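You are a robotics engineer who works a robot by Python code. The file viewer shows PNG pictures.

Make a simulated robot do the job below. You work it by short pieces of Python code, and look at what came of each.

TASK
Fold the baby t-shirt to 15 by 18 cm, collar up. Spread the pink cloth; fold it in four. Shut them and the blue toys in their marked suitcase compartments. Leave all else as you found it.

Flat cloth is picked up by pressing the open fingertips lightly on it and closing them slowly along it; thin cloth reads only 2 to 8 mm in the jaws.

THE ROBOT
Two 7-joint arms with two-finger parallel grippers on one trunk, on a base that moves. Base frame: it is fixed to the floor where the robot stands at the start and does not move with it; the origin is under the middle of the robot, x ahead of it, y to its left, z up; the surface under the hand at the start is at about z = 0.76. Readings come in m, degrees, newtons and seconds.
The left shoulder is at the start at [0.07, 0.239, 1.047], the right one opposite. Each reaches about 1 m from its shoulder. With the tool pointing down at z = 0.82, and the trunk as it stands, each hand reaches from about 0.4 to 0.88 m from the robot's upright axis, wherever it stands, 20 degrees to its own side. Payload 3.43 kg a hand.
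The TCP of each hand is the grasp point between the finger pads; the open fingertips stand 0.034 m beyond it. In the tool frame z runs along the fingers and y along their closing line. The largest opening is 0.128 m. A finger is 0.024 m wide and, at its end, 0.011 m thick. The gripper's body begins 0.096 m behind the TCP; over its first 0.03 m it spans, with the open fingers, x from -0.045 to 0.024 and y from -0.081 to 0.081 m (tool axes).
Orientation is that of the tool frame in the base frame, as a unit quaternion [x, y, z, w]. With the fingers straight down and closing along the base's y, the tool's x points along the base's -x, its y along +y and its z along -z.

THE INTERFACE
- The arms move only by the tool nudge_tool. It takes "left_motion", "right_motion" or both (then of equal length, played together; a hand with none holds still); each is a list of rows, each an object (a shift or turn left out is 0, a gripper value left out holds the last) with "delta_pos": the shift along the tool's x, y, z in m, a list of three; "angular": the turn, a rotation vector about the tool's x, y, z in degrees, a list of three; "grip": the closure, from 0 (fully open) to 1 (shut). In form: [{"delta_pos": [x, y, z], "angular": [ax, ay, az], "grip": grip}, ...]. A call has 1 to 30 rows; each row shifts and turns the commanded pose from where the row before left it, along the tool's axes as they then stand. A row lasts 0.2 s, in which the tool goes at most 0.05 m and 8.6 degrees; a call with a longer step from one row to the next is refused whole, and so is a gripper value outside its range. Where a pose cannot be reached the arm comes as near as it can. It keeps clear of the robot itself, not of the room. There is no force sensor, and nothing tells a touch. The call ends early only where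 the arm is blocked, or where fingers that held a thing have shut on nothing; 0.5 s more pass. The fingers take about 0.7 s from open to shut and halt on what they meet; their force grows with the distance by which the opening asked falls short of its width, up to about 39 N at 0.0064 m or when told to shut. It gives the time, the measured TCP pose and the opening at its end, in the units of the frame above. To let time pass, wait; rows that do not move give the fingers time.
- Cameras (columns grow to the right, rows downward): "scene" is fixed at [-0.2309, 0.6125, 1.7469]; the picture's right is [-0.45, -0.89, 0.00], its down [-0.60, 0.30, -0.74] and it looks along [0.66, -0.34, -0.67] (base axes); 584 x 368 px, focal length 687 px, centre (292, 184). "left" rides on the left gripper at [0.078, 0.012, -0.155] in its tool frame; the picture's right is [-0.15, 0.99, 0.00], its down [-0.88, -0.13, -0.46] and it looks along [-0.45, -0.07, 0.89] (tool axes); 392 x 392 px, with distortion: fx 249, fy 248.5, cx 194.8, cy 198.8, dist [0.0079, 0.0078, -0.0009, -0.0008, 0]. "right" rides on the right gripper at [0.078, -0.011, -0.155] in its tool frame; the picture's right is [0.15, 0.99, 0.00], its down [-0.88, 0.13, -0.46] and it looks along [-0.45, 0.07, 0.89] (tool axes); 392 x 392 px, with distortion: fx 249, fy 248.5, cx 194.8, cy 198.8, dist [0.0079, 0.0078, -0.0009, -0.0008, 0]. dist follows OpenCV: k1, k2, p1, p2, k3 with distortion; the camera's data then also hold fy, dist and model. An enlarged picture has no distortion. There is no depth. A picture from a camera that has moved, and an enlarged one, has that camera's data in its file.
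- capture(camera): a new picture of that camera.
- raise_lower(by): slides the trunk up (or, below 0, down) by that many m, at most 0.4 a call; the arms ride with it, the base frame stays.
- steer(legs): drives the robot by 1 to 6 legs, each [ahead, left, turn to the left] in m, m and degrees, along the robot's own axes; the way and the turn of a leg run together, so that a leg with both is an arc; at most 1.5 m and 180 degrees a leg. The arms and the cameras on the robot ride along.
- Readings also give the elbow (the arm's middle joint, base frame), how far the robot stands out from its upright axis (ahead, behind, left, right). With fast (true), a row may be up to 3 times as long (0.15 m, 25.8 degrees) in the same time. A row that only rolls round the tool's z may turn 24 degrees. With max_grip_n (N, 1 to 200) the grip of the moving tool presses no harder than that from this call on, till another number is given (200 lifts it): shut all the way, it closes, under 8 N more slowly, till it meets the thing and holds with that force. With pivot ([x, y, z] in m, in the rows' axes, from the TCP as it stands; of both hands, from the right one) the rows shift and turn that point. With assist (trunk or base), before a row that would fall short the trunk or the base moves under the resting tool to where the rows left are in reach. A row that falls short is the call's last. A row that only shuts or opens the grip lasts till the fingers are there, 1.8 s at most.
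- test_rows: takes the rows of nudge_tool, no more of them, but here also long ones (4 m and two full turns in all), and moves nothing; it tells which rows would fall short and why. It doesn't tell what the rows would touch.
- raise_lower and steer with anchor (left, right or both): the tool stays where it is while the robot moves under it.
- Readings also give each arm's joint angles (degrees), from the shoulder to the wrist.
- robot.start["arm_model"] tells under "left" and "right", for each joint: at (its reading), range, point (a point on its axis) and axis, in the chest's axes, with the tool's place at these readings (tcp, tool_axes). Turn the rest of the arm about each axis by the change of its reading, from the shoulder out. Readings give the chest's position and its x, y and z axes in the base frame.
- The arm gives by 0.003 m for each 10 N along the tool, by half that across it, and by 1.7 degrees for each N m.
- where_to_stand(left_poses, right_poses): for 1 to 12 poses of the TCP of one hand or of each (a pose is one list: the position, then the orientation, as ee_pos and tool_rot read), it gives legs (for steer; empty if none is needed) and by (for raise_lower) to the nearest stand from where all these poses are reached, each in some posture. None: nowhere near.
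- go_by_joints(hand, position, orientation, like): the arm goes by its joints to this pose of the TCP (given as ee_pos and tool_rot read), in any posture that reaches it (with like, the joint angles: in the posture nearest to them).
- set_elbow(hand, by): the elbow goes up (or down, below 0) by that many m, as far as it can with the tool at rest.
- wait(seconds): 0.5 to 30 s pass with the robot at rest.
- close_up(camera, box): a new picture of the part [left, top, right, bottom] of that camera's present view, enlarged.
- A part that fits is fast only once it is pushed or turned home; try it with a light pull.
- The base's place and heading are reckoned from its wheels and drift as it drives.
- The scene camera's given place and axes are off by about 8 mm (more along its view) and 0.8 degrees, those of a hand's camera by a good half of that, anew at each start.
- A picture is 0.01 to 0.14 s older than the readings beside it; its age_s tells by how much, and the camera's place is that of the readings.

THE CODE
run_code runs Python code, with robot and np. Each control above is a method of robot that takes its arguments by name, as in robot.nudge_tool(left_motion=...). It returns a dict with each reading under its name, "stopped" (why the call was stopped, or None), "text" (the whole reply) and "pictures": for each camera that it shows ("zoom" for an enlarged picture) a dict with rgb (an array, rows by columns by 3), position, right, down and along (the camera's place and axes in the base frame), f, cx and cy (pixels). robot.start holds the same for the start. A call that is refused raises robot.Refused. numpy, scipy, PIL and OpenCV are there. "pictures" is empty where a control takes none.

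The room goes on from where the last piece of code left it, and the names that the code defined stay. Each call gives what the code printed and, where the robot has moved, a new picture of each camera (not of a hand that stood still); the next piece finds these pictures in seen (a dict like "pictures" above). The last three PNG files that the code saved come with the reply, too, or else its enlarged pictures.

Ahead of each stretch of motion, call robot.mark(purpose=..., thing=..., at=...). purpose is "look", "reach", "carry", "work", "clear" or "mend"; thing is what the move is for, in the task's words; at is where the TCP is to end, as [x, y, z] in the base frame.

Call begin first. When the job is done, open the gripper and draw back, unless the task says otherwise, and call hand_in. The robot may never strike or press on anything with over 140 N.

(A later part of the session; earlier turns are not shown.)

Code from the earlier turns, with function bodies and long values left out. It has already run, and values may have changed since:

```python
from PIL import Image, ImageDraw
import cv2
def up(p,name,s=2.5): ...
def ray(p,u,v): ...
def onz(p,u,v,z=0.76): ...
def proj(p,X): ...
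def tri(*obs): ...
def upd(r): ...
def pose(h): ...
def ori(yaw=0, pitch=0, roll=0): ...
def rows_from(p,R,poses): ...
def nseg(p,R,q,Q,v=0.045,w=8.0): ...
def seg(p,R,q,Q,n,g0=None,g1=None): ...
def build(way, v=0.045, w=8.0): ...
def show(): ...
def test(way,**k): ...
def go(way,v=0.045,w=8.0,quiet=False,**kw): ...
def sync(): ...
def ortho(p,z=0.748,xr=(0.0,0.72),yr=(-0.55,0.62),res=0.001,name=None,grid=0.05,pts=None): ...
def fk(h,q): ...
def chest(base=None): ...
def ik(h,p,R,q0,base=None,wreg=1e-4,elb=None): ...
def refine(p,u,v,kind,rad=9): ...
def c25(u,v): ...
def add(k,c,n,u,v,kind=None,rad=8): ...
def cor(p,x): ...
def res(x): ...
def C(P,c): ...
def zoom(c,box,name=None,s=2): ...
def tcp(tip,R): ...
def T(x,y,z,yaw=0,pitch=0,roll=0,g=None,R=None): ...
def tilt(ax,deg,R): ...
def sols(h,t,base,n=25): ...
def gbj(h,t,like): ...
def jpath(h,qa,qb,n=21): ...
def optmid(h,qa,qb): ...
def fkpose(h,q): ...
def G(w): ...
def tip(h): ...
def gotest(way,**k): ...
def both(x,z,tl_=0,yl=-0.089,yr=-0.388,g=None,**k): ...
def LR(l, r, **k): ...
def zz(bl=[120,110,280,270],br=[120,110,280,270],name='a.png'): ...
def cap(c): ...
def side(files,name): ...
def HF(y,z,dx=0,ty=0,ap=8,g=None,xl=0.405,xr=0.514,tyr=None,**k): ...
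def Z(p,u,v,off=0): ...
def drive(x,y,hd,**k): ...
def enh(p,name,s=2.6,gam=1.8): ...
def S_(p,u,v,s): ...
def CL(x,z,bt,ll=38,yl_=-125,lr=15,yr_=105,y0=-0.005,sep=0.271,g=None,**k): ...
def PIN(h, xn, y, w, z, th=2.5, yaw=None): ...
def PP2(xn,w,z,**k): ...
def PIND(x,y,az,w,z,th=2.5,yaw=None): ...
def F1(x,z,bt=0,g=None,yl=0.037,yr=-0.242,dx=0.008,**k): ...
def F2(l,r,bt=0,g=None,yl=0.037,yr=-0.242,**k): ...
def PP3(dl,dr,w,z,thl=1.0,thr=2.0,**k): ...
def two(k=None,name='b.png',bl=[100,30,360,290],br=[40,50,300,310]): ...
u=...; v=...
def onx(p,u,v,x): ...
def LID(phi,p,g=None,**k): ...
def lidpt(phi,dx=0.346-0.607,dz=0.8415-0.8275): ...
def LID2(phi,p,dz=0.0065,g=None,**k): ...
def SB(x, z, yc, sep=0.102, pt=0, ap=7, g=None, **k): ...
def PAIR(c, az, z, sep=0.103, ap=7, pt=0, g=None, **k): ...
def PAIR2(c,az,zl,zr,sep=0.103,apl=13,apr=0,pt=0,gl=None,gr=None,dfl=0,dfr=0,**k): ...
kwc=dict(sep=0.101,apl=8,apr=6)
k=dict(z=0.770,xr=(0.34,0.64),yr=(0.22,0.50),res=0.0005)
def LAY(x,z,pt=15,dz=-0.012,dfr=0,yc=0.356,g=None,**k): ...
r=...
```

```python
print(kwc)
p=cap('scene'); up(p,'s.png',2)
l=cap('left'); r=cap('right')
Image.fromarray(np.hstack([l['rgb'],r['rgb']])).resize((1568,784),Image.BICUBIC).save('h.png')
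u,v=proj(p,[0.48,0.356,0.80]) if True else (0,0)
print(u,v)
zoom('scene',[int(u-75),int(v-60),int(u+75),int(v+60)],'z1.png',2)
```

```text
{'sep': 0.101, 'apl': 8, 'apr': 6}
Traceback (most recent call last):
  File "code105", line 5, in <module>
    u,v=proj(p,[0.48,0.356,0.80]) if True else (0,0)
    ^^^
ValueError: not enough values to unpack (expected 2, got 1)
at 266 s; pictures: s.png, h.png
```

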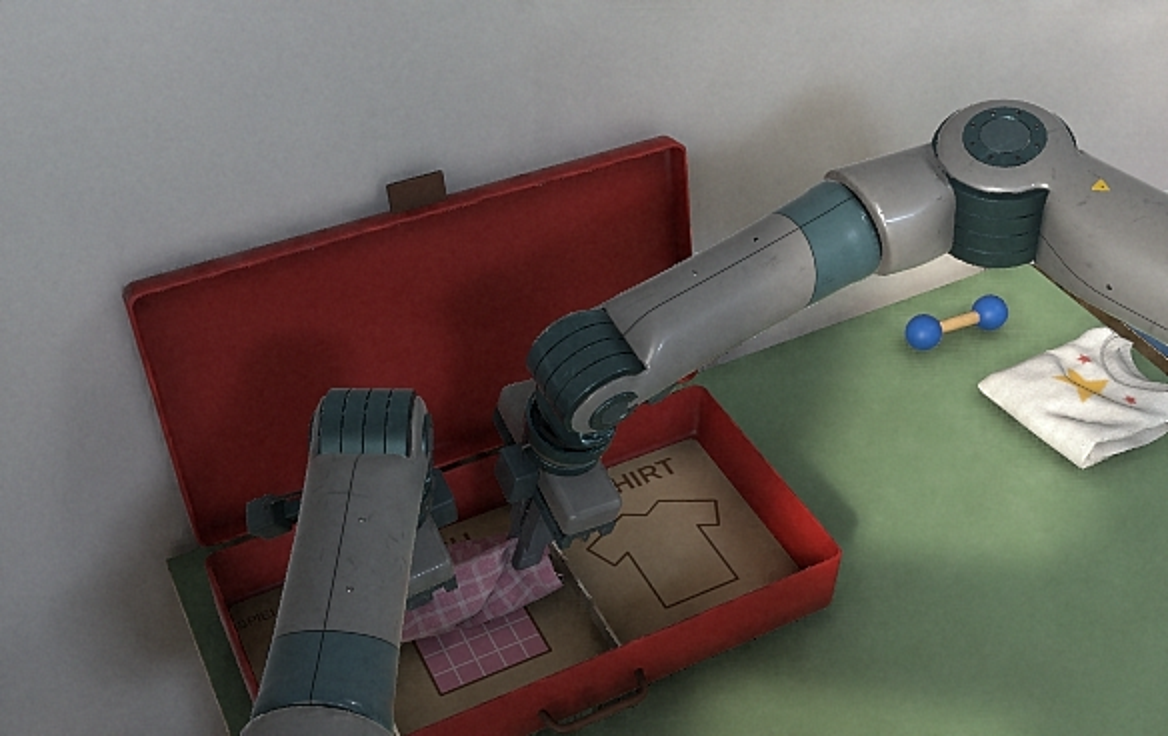

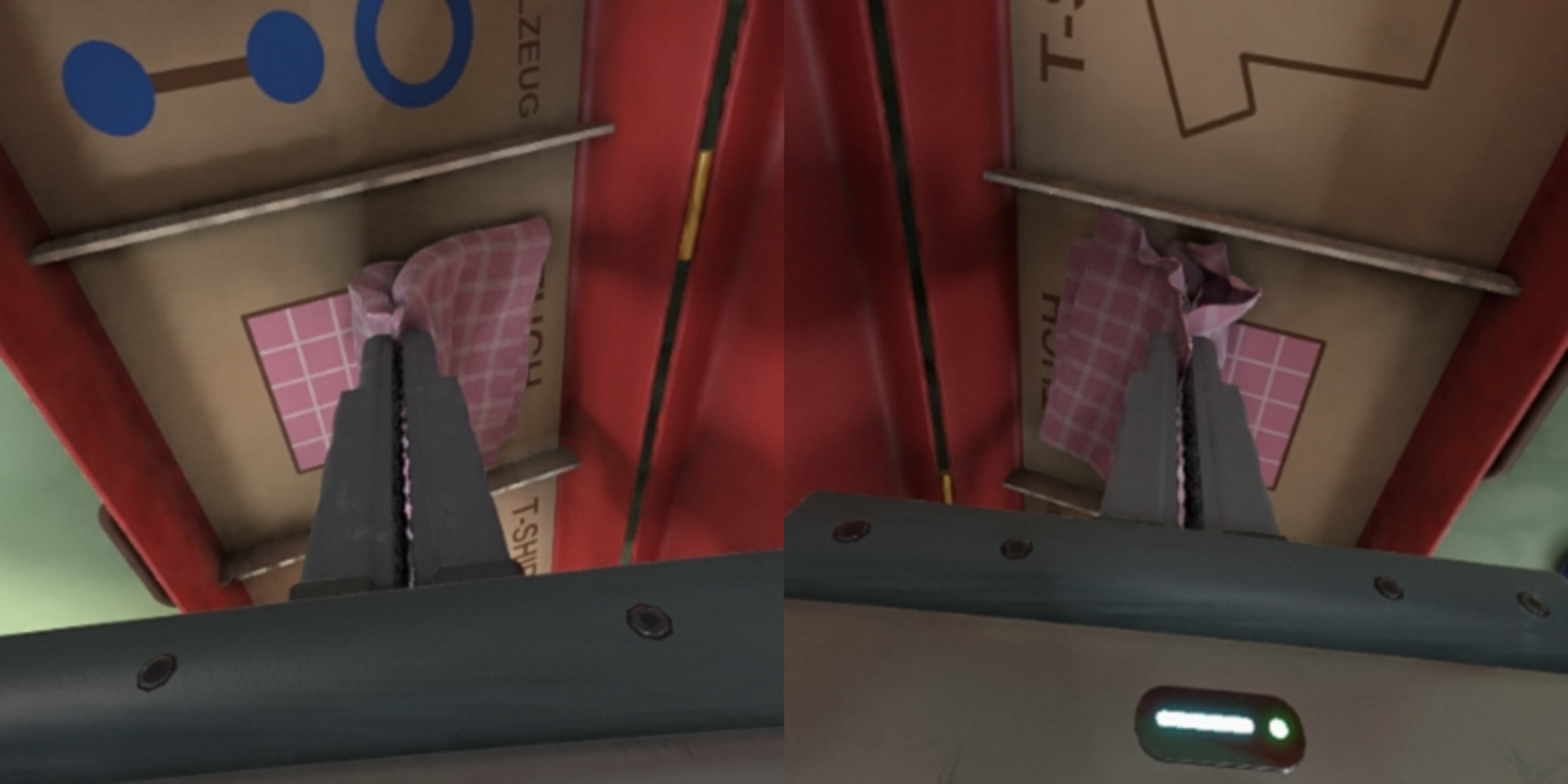

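```python
a,b=zz([160,95,290,225],[120,90,250,220])
print(proj(p,[0.48,0.356,0.80]))
zoom('scene',[190,250,300,340],'z1.png',2)
```

```text
[[235.0739 303.8646]]
at 266 s; pictures: a.png, z1.png
```

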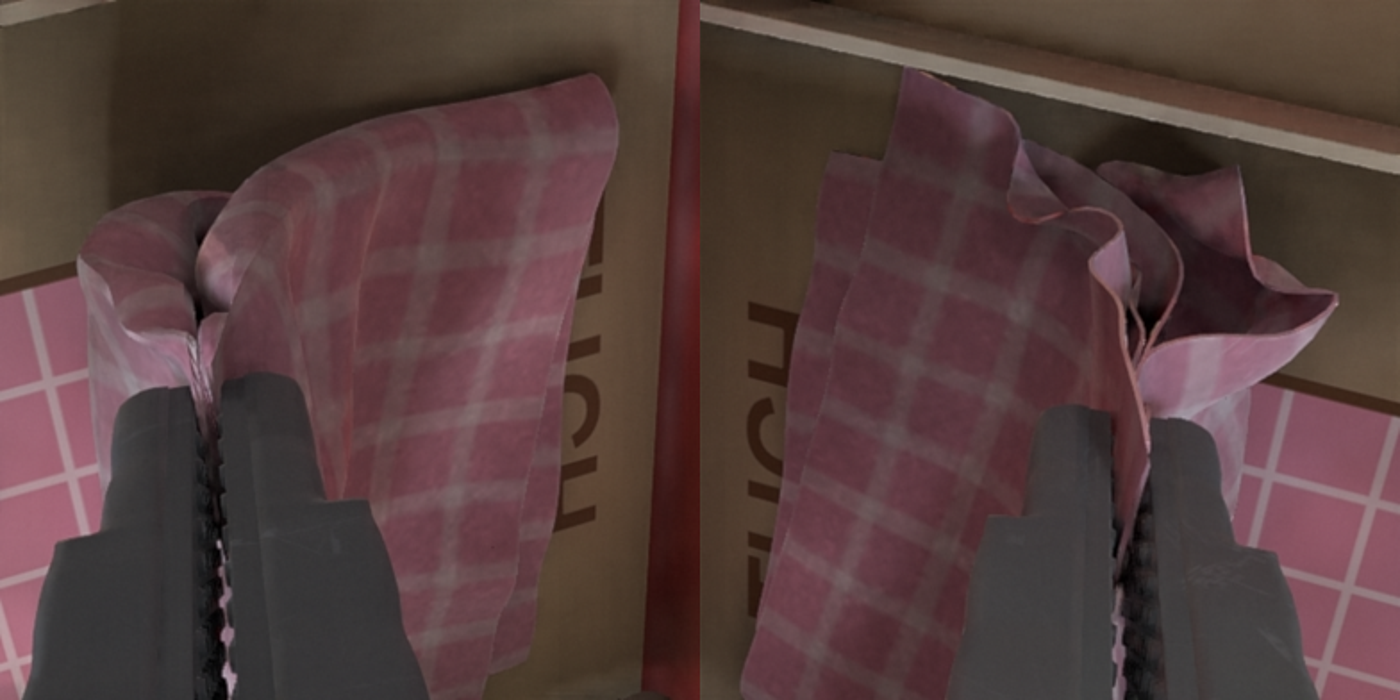

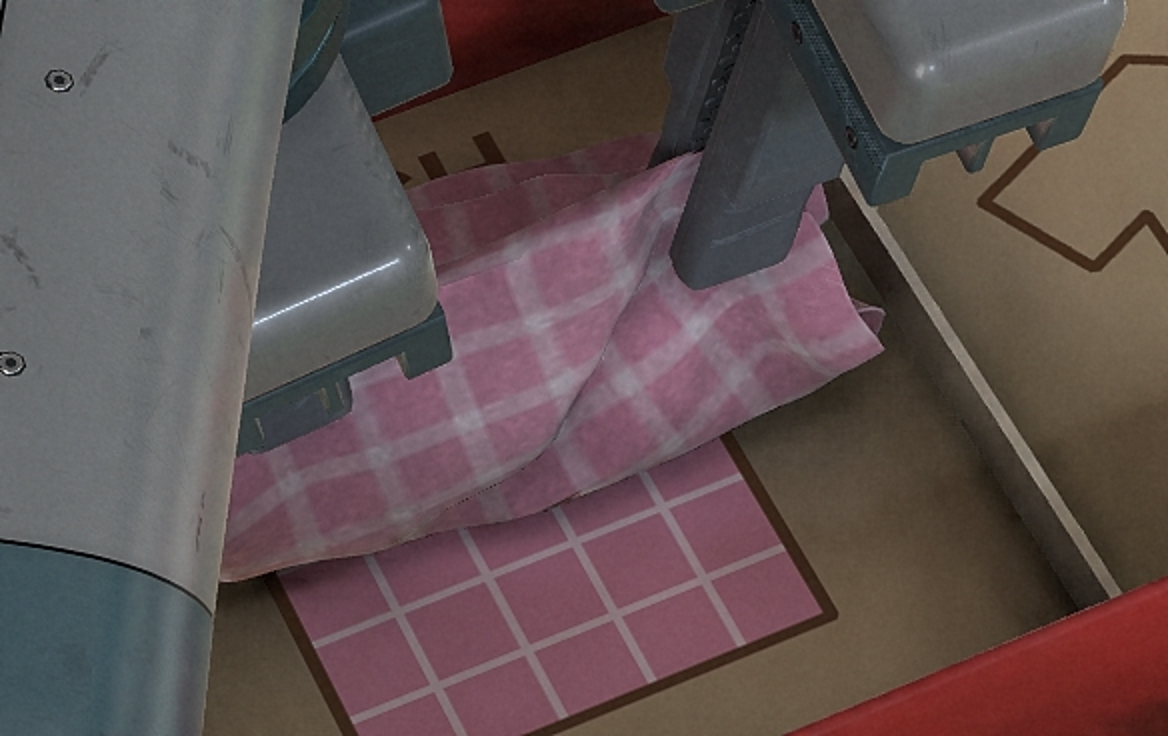

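```python
robot.mark(purpose='carry',thing='pink cloth',at=[0.425,0.36,0.83])
gotest([LAY(0.455,0.812,dz=-0.005,dfr=0.007,yc=0.359,v=0.018),LAY(0.428,0.797,dz=-0.002,dfr=0.010,yc=0.361,v=0.015)])
a,b=zz([150,85,310,245],[100,80,260,240])
zoom('scene',[190,260,310,355],'z1.png',2)
```

```text
left [0.419  0.4144 0.8295] err [-0.2858 -1.8319 -0.0219] rot err 0.2 w 0.0022 J [77.2, 33.9, -83.3, 90.3, 77.5, -72.5, -56.8] elb [0.056, 0.605, 1.067]
right [0.4285 0.3071 0.8279] err [-0.7484  0.154   0.2384] rot err 0.3 w 0.0041 J [92.8, 8.5, -108.1, 87.3, 76.6, -69.9, 14.5] elb [0.386, -0.042, 1.157]
t 267.6 base [-0.18, 0.0209, 21.8] chest [-0.173, 0.0261, 1.1461]
at 268 s; pictures: scene, right, left, a.png, z1.png
```

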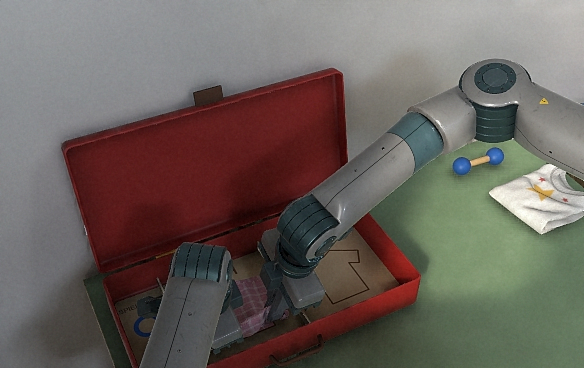

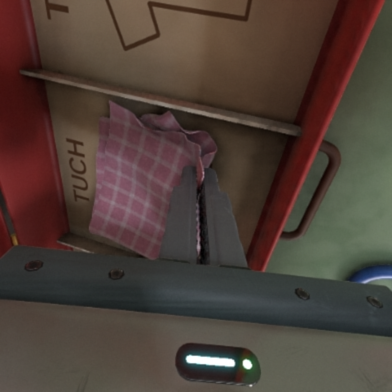

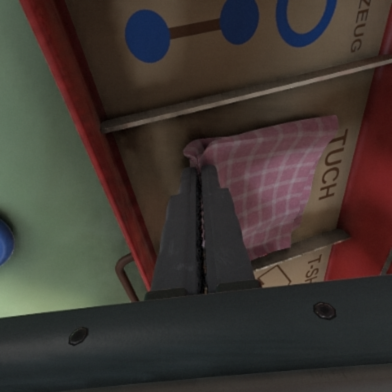

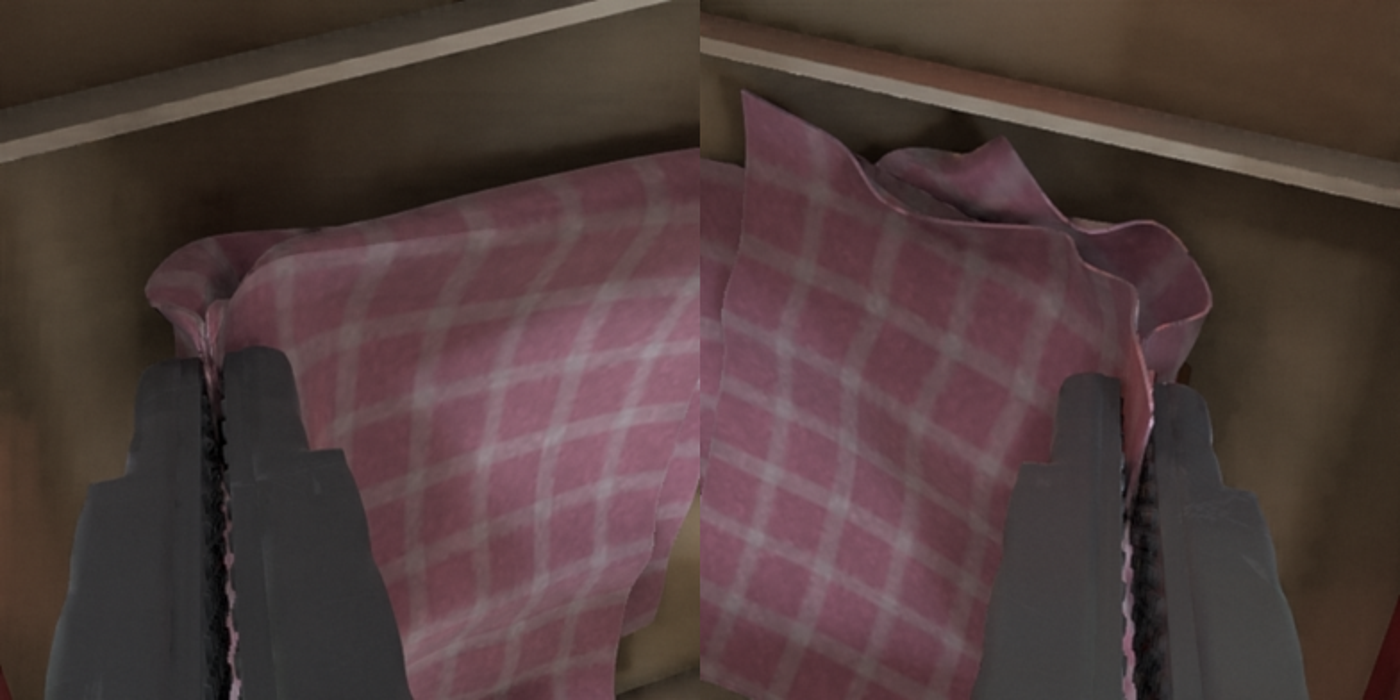

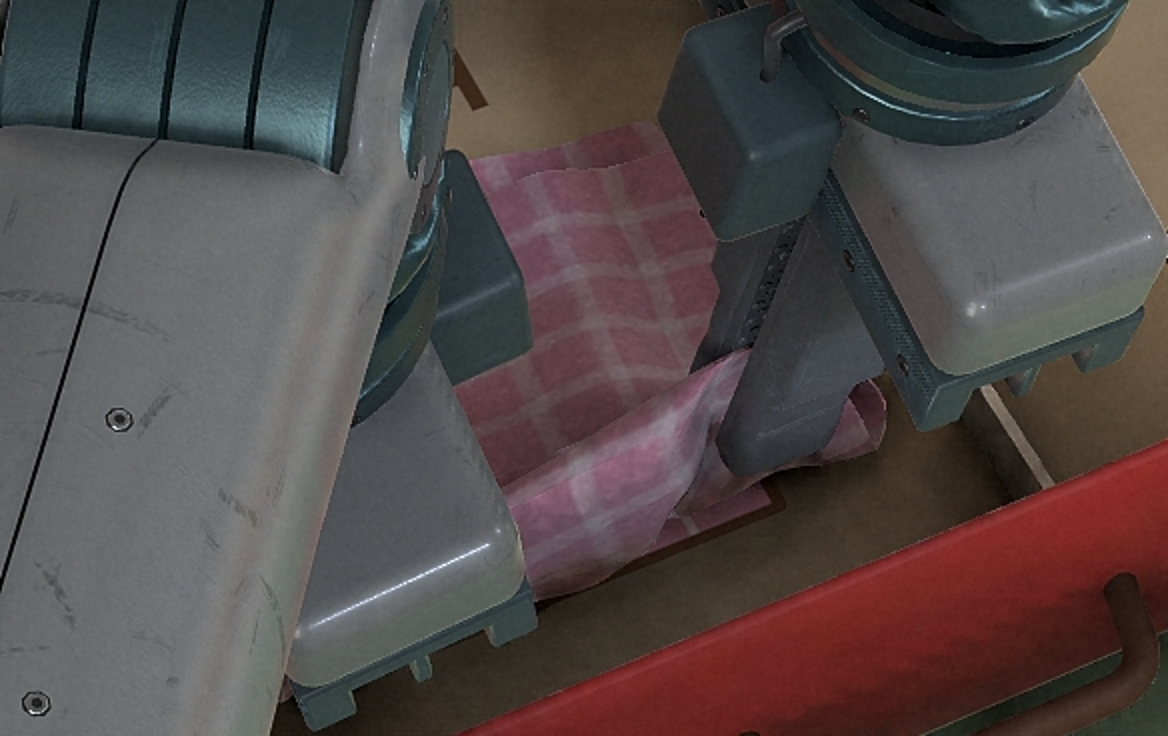

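```python
for nm,(u,v) in dict(top_corner=(743,92),low1=(1003,138),low2=(878,163),low3=(1150,222),low4=(1210,305),l2=(705,160)).items():
    print(nm,onz(*Z(b,u,v,700),0.776),onz(*Z(b,u,v,700),0.785))
l=cap('left'); r=cap('right')
ortho(l,0.774,(0.36,0.62),(0.24,0.48),0.0004,'o1.png',0.02); ortho(r,0.774,(0.36,0.62),(0.24,0.48),0.0004,'o2.png',0.02)
side(['o1.png','o2.png'],'o.png')
```

```text
top_corner [0.5289 0.268  0.776 ] [0.5232 0.2654 0.785 ]
low1 [0.4738 0.2655 0.776 ] [0.4706 0.2631 0.785 ]
low2 [0.4994 0.2757 0.776 ] [0.495  0.2728 0.785 ]
low3 [0.443  0.2748 0.776 ] [0.4412 0.272  0.785 ]
low4 [0.4286 0.288  0.776 ] [0.4274 0.2846 0.785 ]
l2 [0.5384 0.2834 0.776 ] [0.5323 0.2802 0.785 ]
at 268 s; pictures: o.png
```

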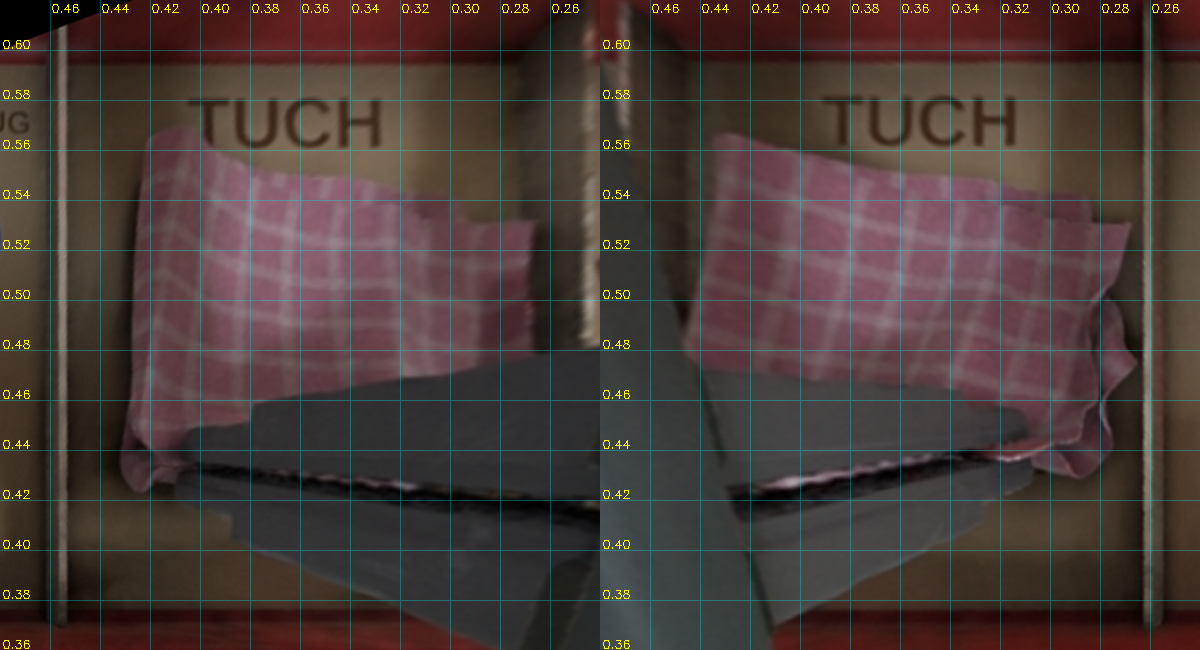

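```python
c28,s28=np.cos(np.radians(28)),np.sin(np.radians(28))
robot.mark(purpose='carry',thing='pink cloth',at=[0.41,0.36,0.813])
gotest([LAY(0.427,0.784,pt=28,dz=0,dfr=0.011,yc=0.361,v=0.012)])
robot.mark(purpose='clear',thing='pink cloth',at=[0.395,0.36,0.88])
x1,z1=0.427+0.012*c28,0.784+0.012*s28
gotest([LAY(x1,z1,pt=28,dz=0,dfr=0.011,yc=0.361,g=G(0.028),n=3),LAY(x1,z1,pt=28,dz=0,dfr=0.011,yc=0.361,g=G(0.028),n=2),
        LAY(x1-0.06*s28,z1+0.06*c28,pt=28,dz=0,dfr=0.011,yc=0.361,v=0.015)])
a,b=zz([140,85,320,265],[90,80,270,260])
zoom('scene',[190,260,310,355],'z1.png',2)
```

```text
left [0.4113 0.4144 0.8135] err [ 0.1067 -1.8319 -0.2281] rot err 0.2 w 0.0022 J [71.9, 39.8, -82.7, 100.6, 63.8, -61.2, -50.7] elb [0.0129, 0.628, 1.042]
right [0.4221 0.3062 0.8141] err [-0.0254 -0.746   0.2442] rot err 0.3 w 0.0041 J [93.1, 5.9, -113.4, 94.1, 61.6, -72.6, 28.4] elb [0.38, -0.025, 1.157]
t 268.6 base [-0.18, 0.021, 21.8] chest [-0.1731, 0.0259, 1.1461]
left [0.3935 0.415  0.8719] err [-0.1204 -1.2319 -0.4386] rot err 0.2 w 0.0281 J [75.5, 42.3, -80.6, 106.2, 66.7, -65.9, -48.8] elb [0.003, 0.64, 1.073]
right [0.4042 0.3066 0.8724] err [-0.3525 -0.346  -0.0663] rot err 0.2 w 0.0278 J [97.6, 6.0, -110.4, 98.3, 65.7, -76.7, 29.0] elb [0.378, -0.026, 1.197]
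t 271.2 base [-0.18, 0.0209, 21.8] chest [-0.1733, 0.0262, 1.1516]
at 271 s; pictures: scene, right, left, a.png, z1.png
```

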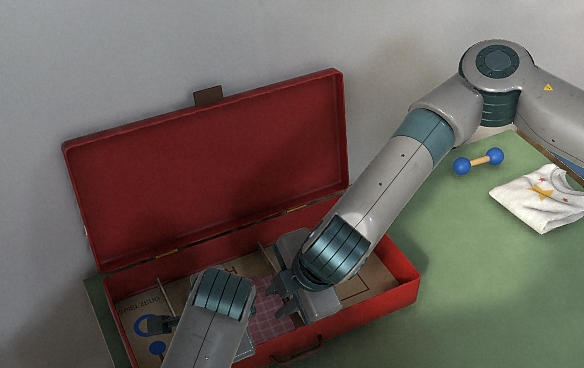

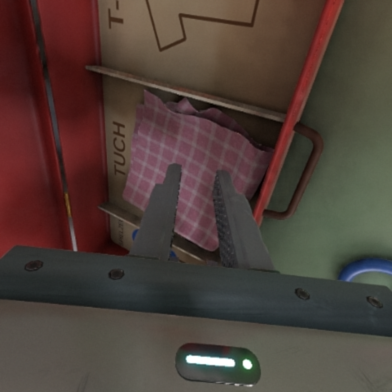

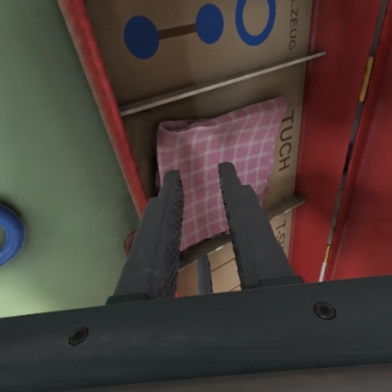

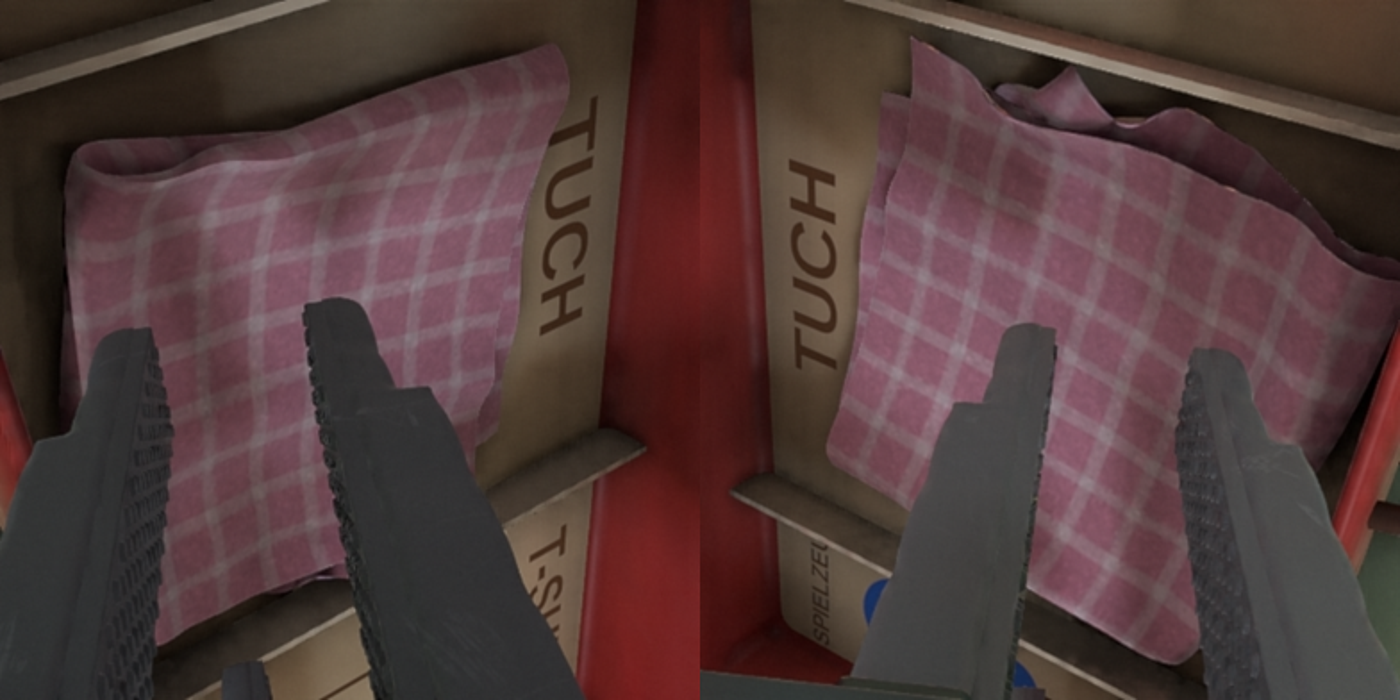

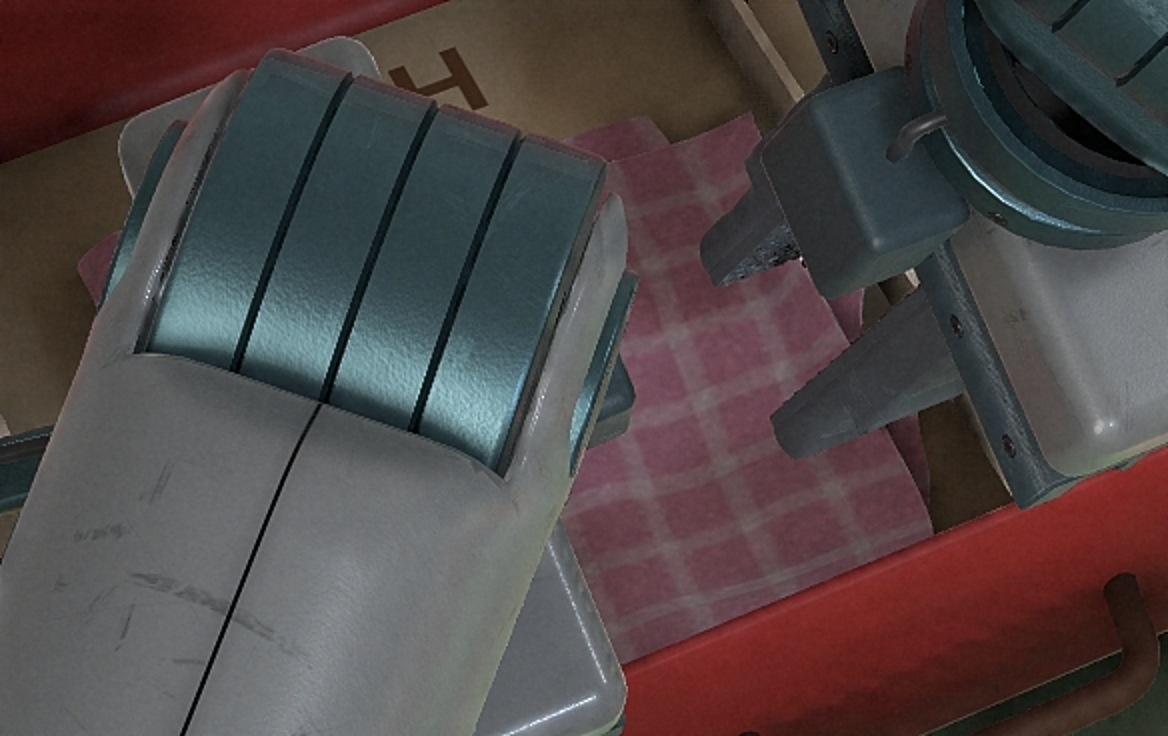

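```python
l=zoom('left',[130,70,330,270]); r=zoom('right',[100,70,300,270])
ortho(l,0.778,(0.36,0.62),(0.24,0.48),0.0004,'o1.png',0.02); ortho(r,0.778,(0.36,0.62),(0.24,0.48),0.0004,'o2.png',0.02)
side(['o1.png','o2.png'],'o.png')
a,b=zz([150,85,300,165],[130,80,230,150],'a.png')
def enh(p,name,s=3,g=0.6):
    im=(np.clip(p['rgb']/255.*1.5,0,1)**g*255).astype(np.uint8); Image.fromarray(im).resize((im.shape[1]*s,im.shape[0]*s),Image.BICUBIC).save(name)
enh(a,'e1.png',2); enh(b,'e2.png',2); side(['e1.png','e2.png'],'e.png')
side(['o1.png','o2.png'],'o.png')
```

```text
Traceback (most recent call last):
  File "code110", line 8, in <module>
    side(['o1.png','o2.png'],'o.png')
    ~~~~^^^^^^^^^^^^^^^^^^^^^^^^^^^^^
  File "code45", line 4, in side
    ims=[np.array(Image.open(f)) for f in files]; Image.fromarray(np.hstack(ims)).save(name)
                  ~~~~~~~~~~^^^
FileNotFoundError: [Errno 2] No such file or directory: 'o1.png'
at 271 s; pictures: o.png, a.png, e.png
```

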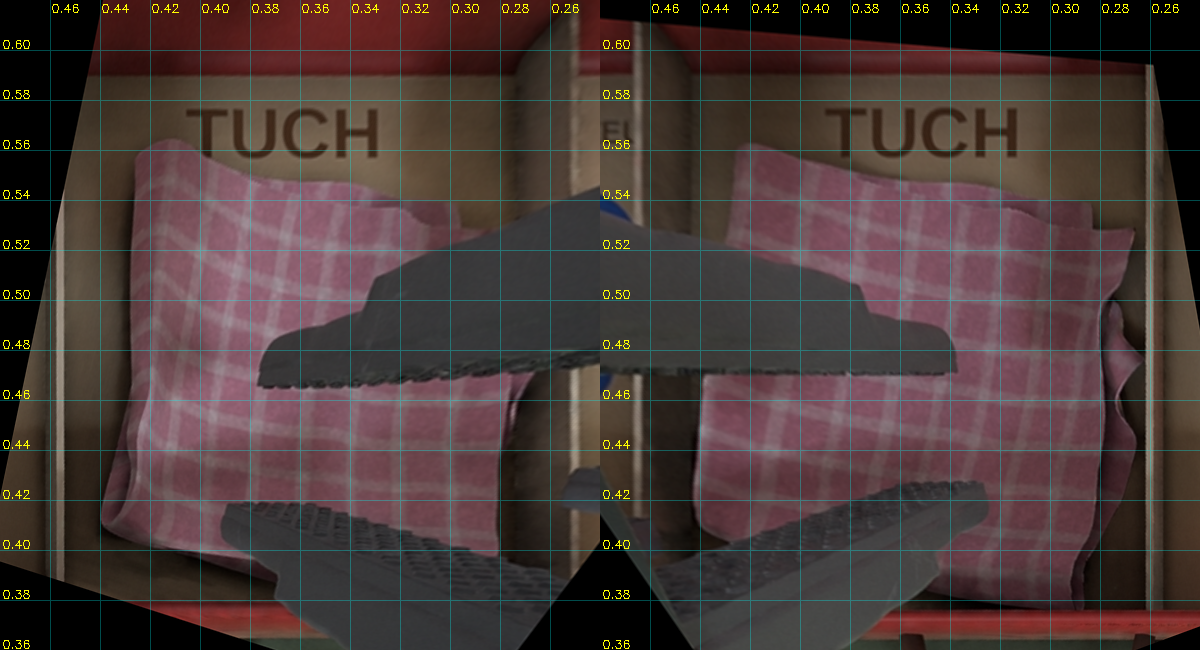

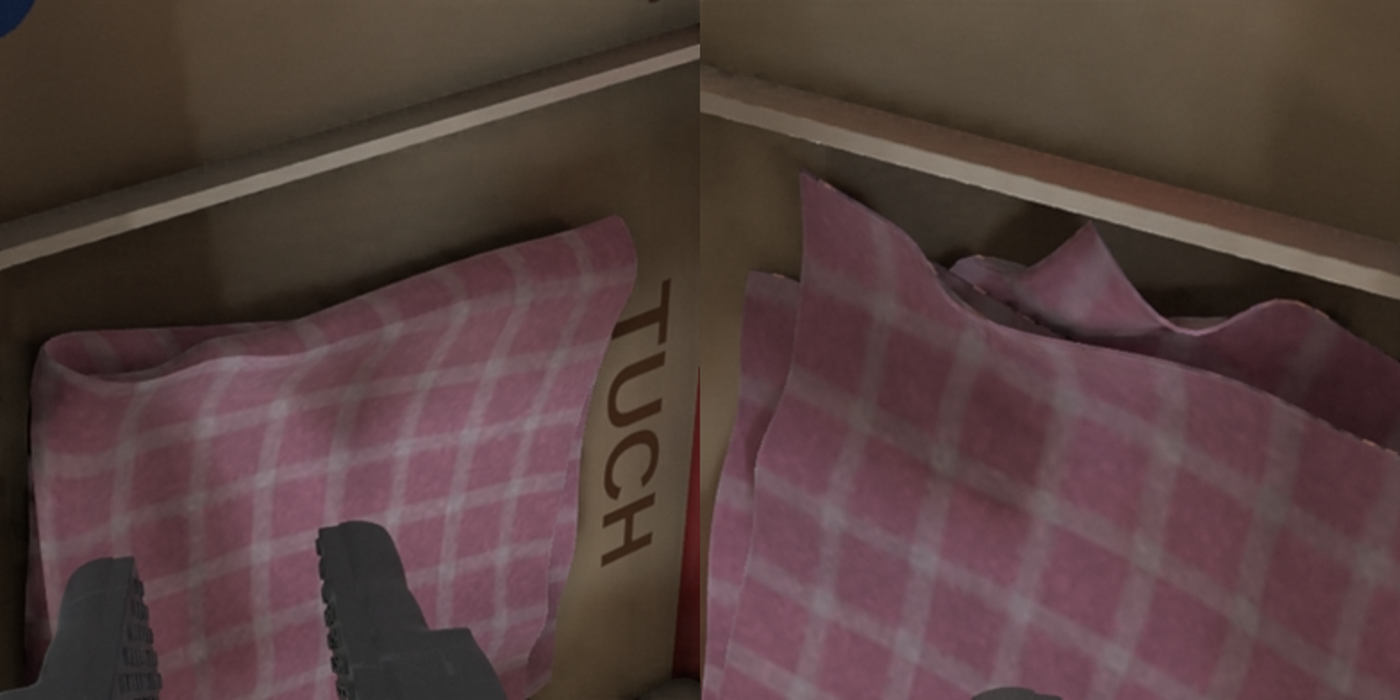

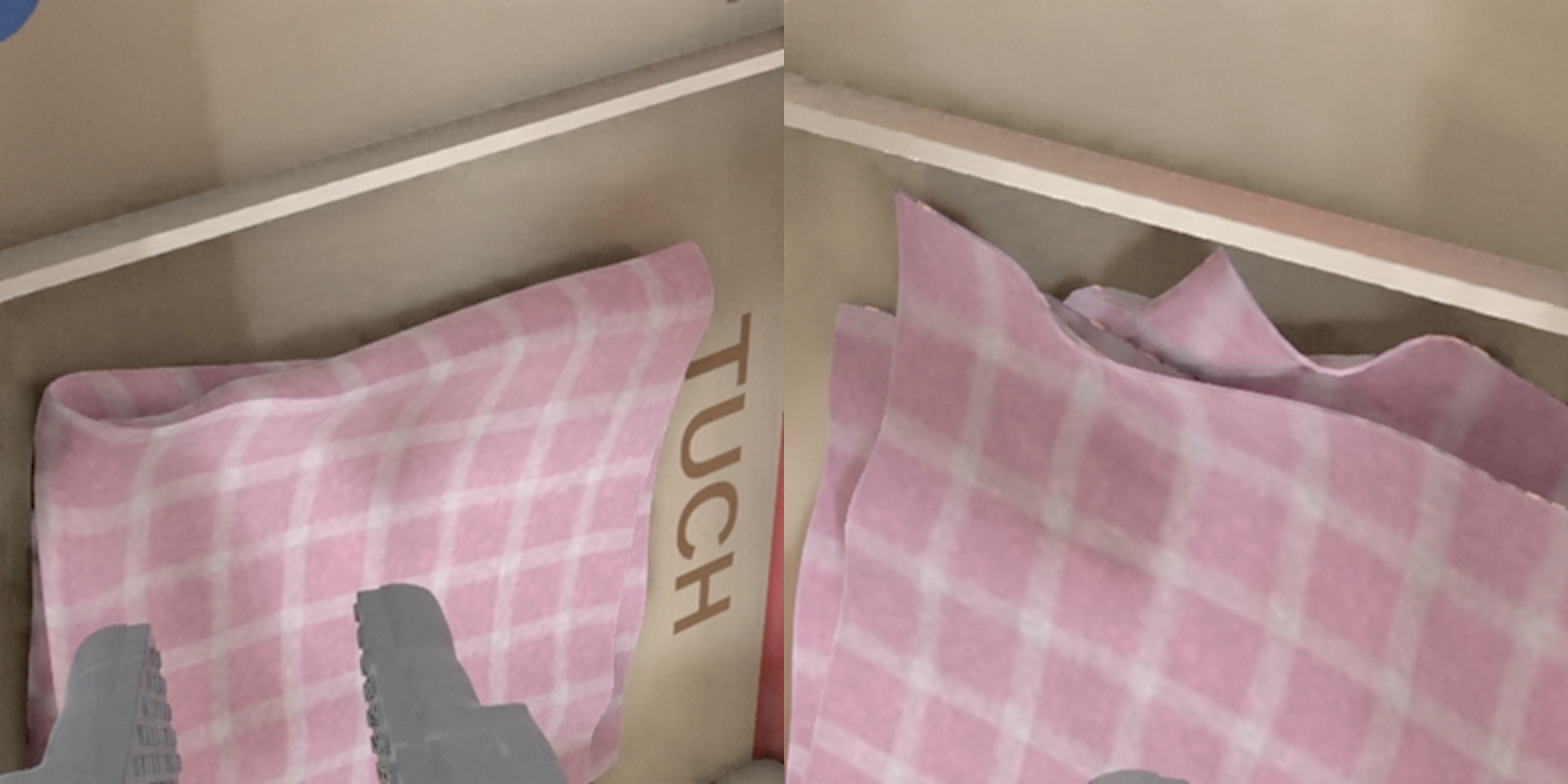

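```python
b=zoom('right',[150,85,215,130]); print(b['rgb'].shape); enh(b,'e2.png',3)
b2=zoom('right',[200,95,285,180]); enh(b2,'e3.png',3)
```

```text
(392, 392, 3)
at 271 s; pictures: e2.png, e3.png
```

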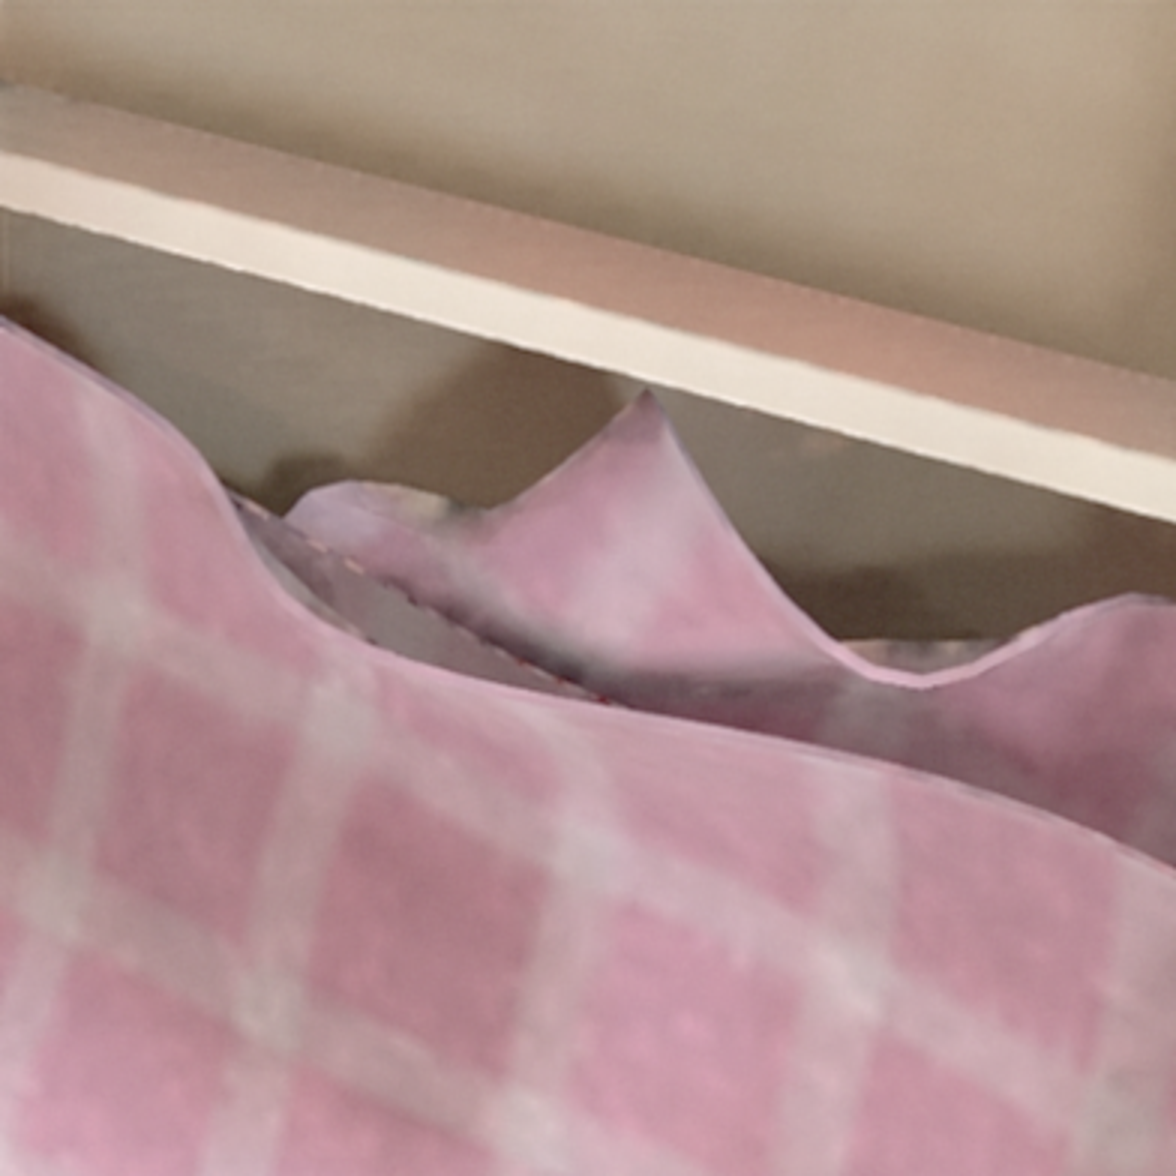

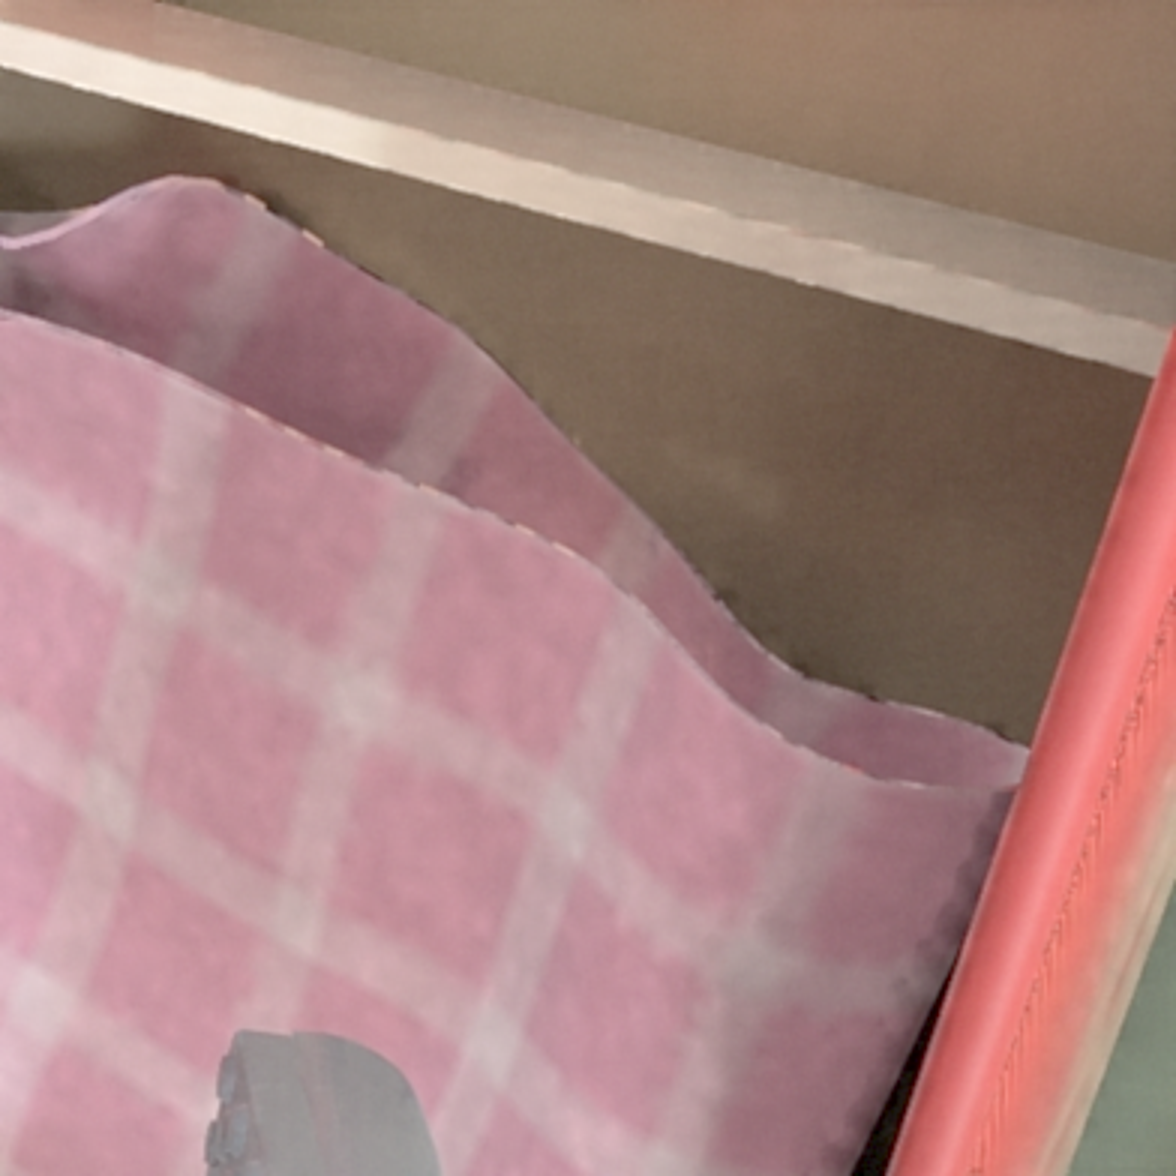

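```python
L0=zoom('left',[140,80,310,250]); R0=zoom('right',[110,85,280,255])
robot.mark(purpose='clear',thing='pink cloth',at=[0.39,0.36,0.94])
gotest([LAY(0.395,0.905,pt=15,dz=0,dfr=0.0,yc=0.37,g=G(0.04),v=0.03)])
L1=zoom('left',[140,50,310,220]); R1=zoom('right',[90,50,260,220])
Image.fromarray(np.hstack([L1['rgb'],R1['rgb']])).resize((1400,700),Image.BICUBIC).save('a.png')
```

```text
left [0.3862 0.4233 0.9373] err [-0.0858 -1.9319 -0.2219] rot err 0.3 w 0.0403 J [84.1, 38.6, -79.0, 98.4, 83.6, -80.8, -53.9] elb [0.034, 0.628, 1.122]
right [0.3868 0.3147 0.9381] err [ 0.5516 -1.246   0.4384] rot err 0.2 w 0.04 J [100.2, 8.3, -101.1, 93.7, 83.0, -78.4, 17.9] elb [0.38, -0.042, 1.222]
t 273.1 base [-0.18, 0.0209, 21.8] chest [-0.1731, 0.0261, 1.1516]
at 273 s; pictures: scene, right, left, a.png
```

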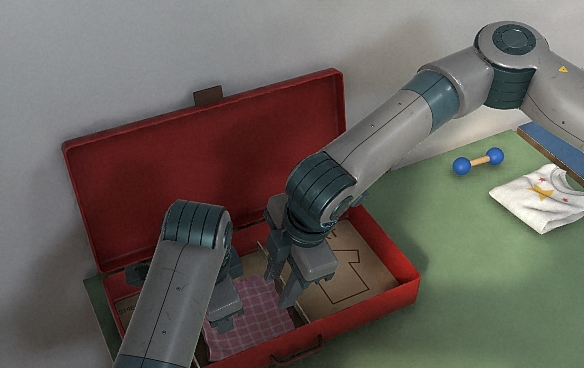

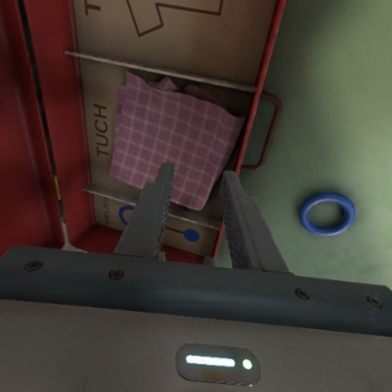

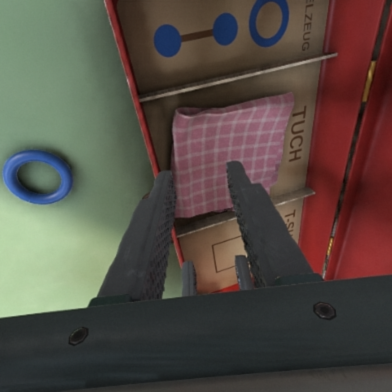

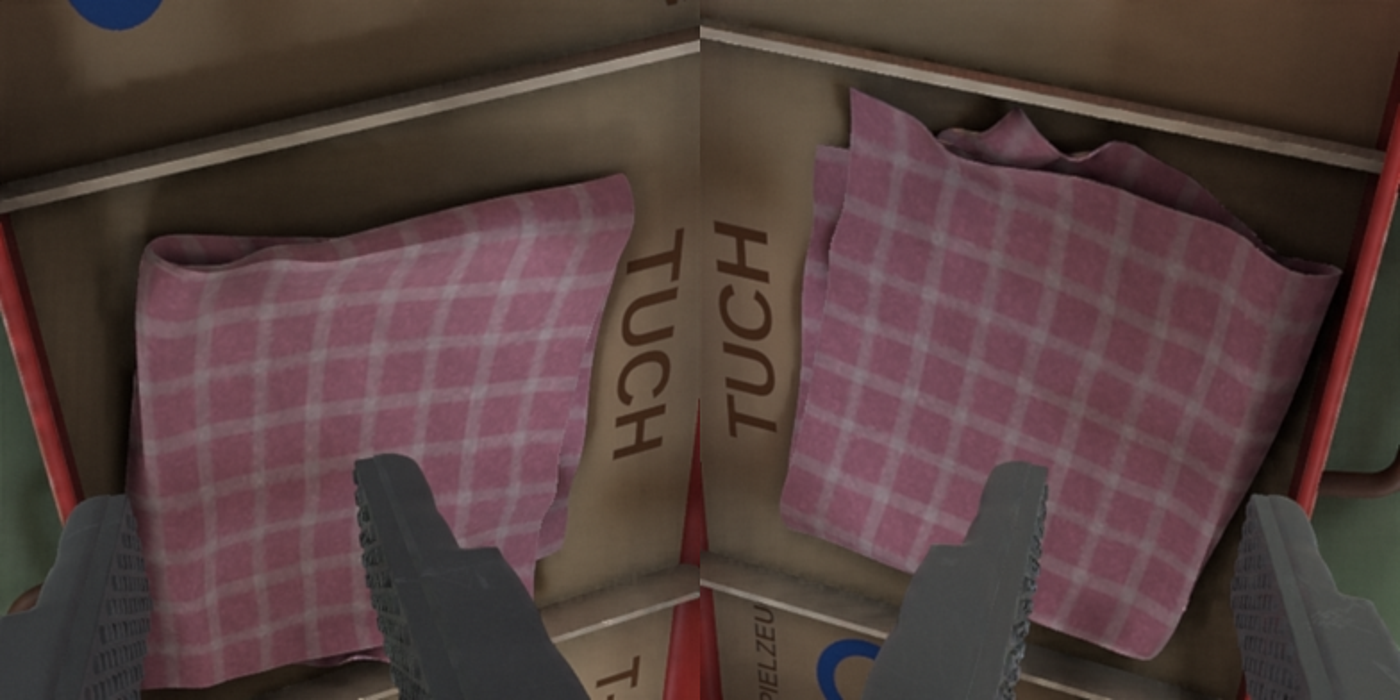

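```python
L1=zoom('left',[150,75,315,240]); R1=zoom('right',[95,55,260,220])
from scipy.ndimage import gaussian_filter as gf
def sweep(A,B,zs,xr,yr,res=0.0005,sg=10):
    sc=[]
    for z in zs:
        f=[]
        for P_ in (A,B):
            im=ortho(P_,z,xr,yr,res).astype(float); g=im[...,1]/(im[...,0]+5); g=gf(g,1)-gf(g,10); f.append(g)
        sc.append(gf(f[0]*f[1],sg)/np.sqrt(gf(f[0]**2,sg)*gf(f[1]**2,sg)+1e-12))
    sc=np.array(sc); return zs[sc.argmax(0)],sc.max(0)
zs=np.arange(0.768,0.795,0.0005); xr=(0.37,0.59); yr=(0.25,0.45)
H_,Q_=sweep(L1,R1,zs,xr,yr,sg=8)
base=ortho(R1,0.78,xr,yr,0.0005,'o1.png',0.02)
cm=cv2.applyColorMap(np.clip((H_-0.768)/0.027*255,0,255).astype(np.uint8),cv2.COLORMAP_JET)[...,::-1].copy(); cm[Q_<0.6]=0
Image.fromarray(np.hstack([np.array(Image.open('o1.png')),cm])).resize((1500,int(1500*cm.shape[0]/cm.shape[1]/2)),Image.BICUBIC).save('o.png')
print('x\\y ',*['%5.2f'%y for y in np.arange(0.42,0.27,-0.015)])
for x in np.arange(0.57,0.385,-0.01):
    i=int((xr[1]-x)/0.0005); print('%.2f '%x,*[('%5.1f'%((H_[i,int((yr[1]-y)/0.0005)]-0.77)*1000) if Q_[i,int((yr[1]-y)/0.0005)]>0.6 else '    -') for y in np.arange(0.42,0.27,-0.015)])
```

```text
x\y   0.42  0.40  0.39  0.37  0.36  0.34  0.33  0.31  0.30  0.28
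0.57    4.5     -   9.5   9.5     -     -     -     -     -     -
0.56   -2.0     -     -  -0.0  17.0     -   9.5  -2.0  -2.0  -2.0
0.55      -  14.0   8.0   3.0  18.0   1.0  -0.5   1.0  -2.0  -1.5
0.54   -2.0  14.5   9.0   3.0   0.5  -0.0  -0.0  15.5  -0.5     -
0.53      -  10.0   8.5   3.0  -0.0  -0.0   2.5   3.0  -0.5     -
0.52   15.5  10.0   8.0   2.5  -0.5  -1.0   2.5   3.0  -0.5     -
0.51      -   9.0   2.5   2.0  -0.5  -1.0   2.0   2.5     -     -
0.50      -   8.5   2.0   0.5  -1.0  -1.5   1.5     -     -     -
0.49      -   7.5   1.0  -0.5  -1.0  18.5     -     -     -     -
0.48      -   6.5   1.0  -0.5  -1.0     -     -     -     -     -
0.47      -     -     -     -  -0.5   3.5     -     -     -     -
0.46      -     -     -     -  -0.5  -0.5  19.5     -     -     -
0.45      -   7.5   1.5  -0.5  -0.0   1.5   1.0   0.5   3.0     -
0.44      -   8.0   2.5   0.5   1.0   2.0   2.5  21.0   4.5   8.5
0.43      -   7.5   3.0   2.0   2.5   4.5   4.0  23.0   6.5     -
0.42   19.5   9.5   3.5   2.5  21.5   5.5   5.5  25.0   8.0   9.0
0.41   12.0  10.0   6.0   4.5  22.5  10.5  24.5  25.0   9.0     -
0.40   12.5  12.0   8.5   8.0  10.0  13.0  14.0  13.5  13.0     -
0.39      -     -   6.5   6.5     -     -     -     -     -     -
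at 273 s; pictures: o1.png, o.png
```

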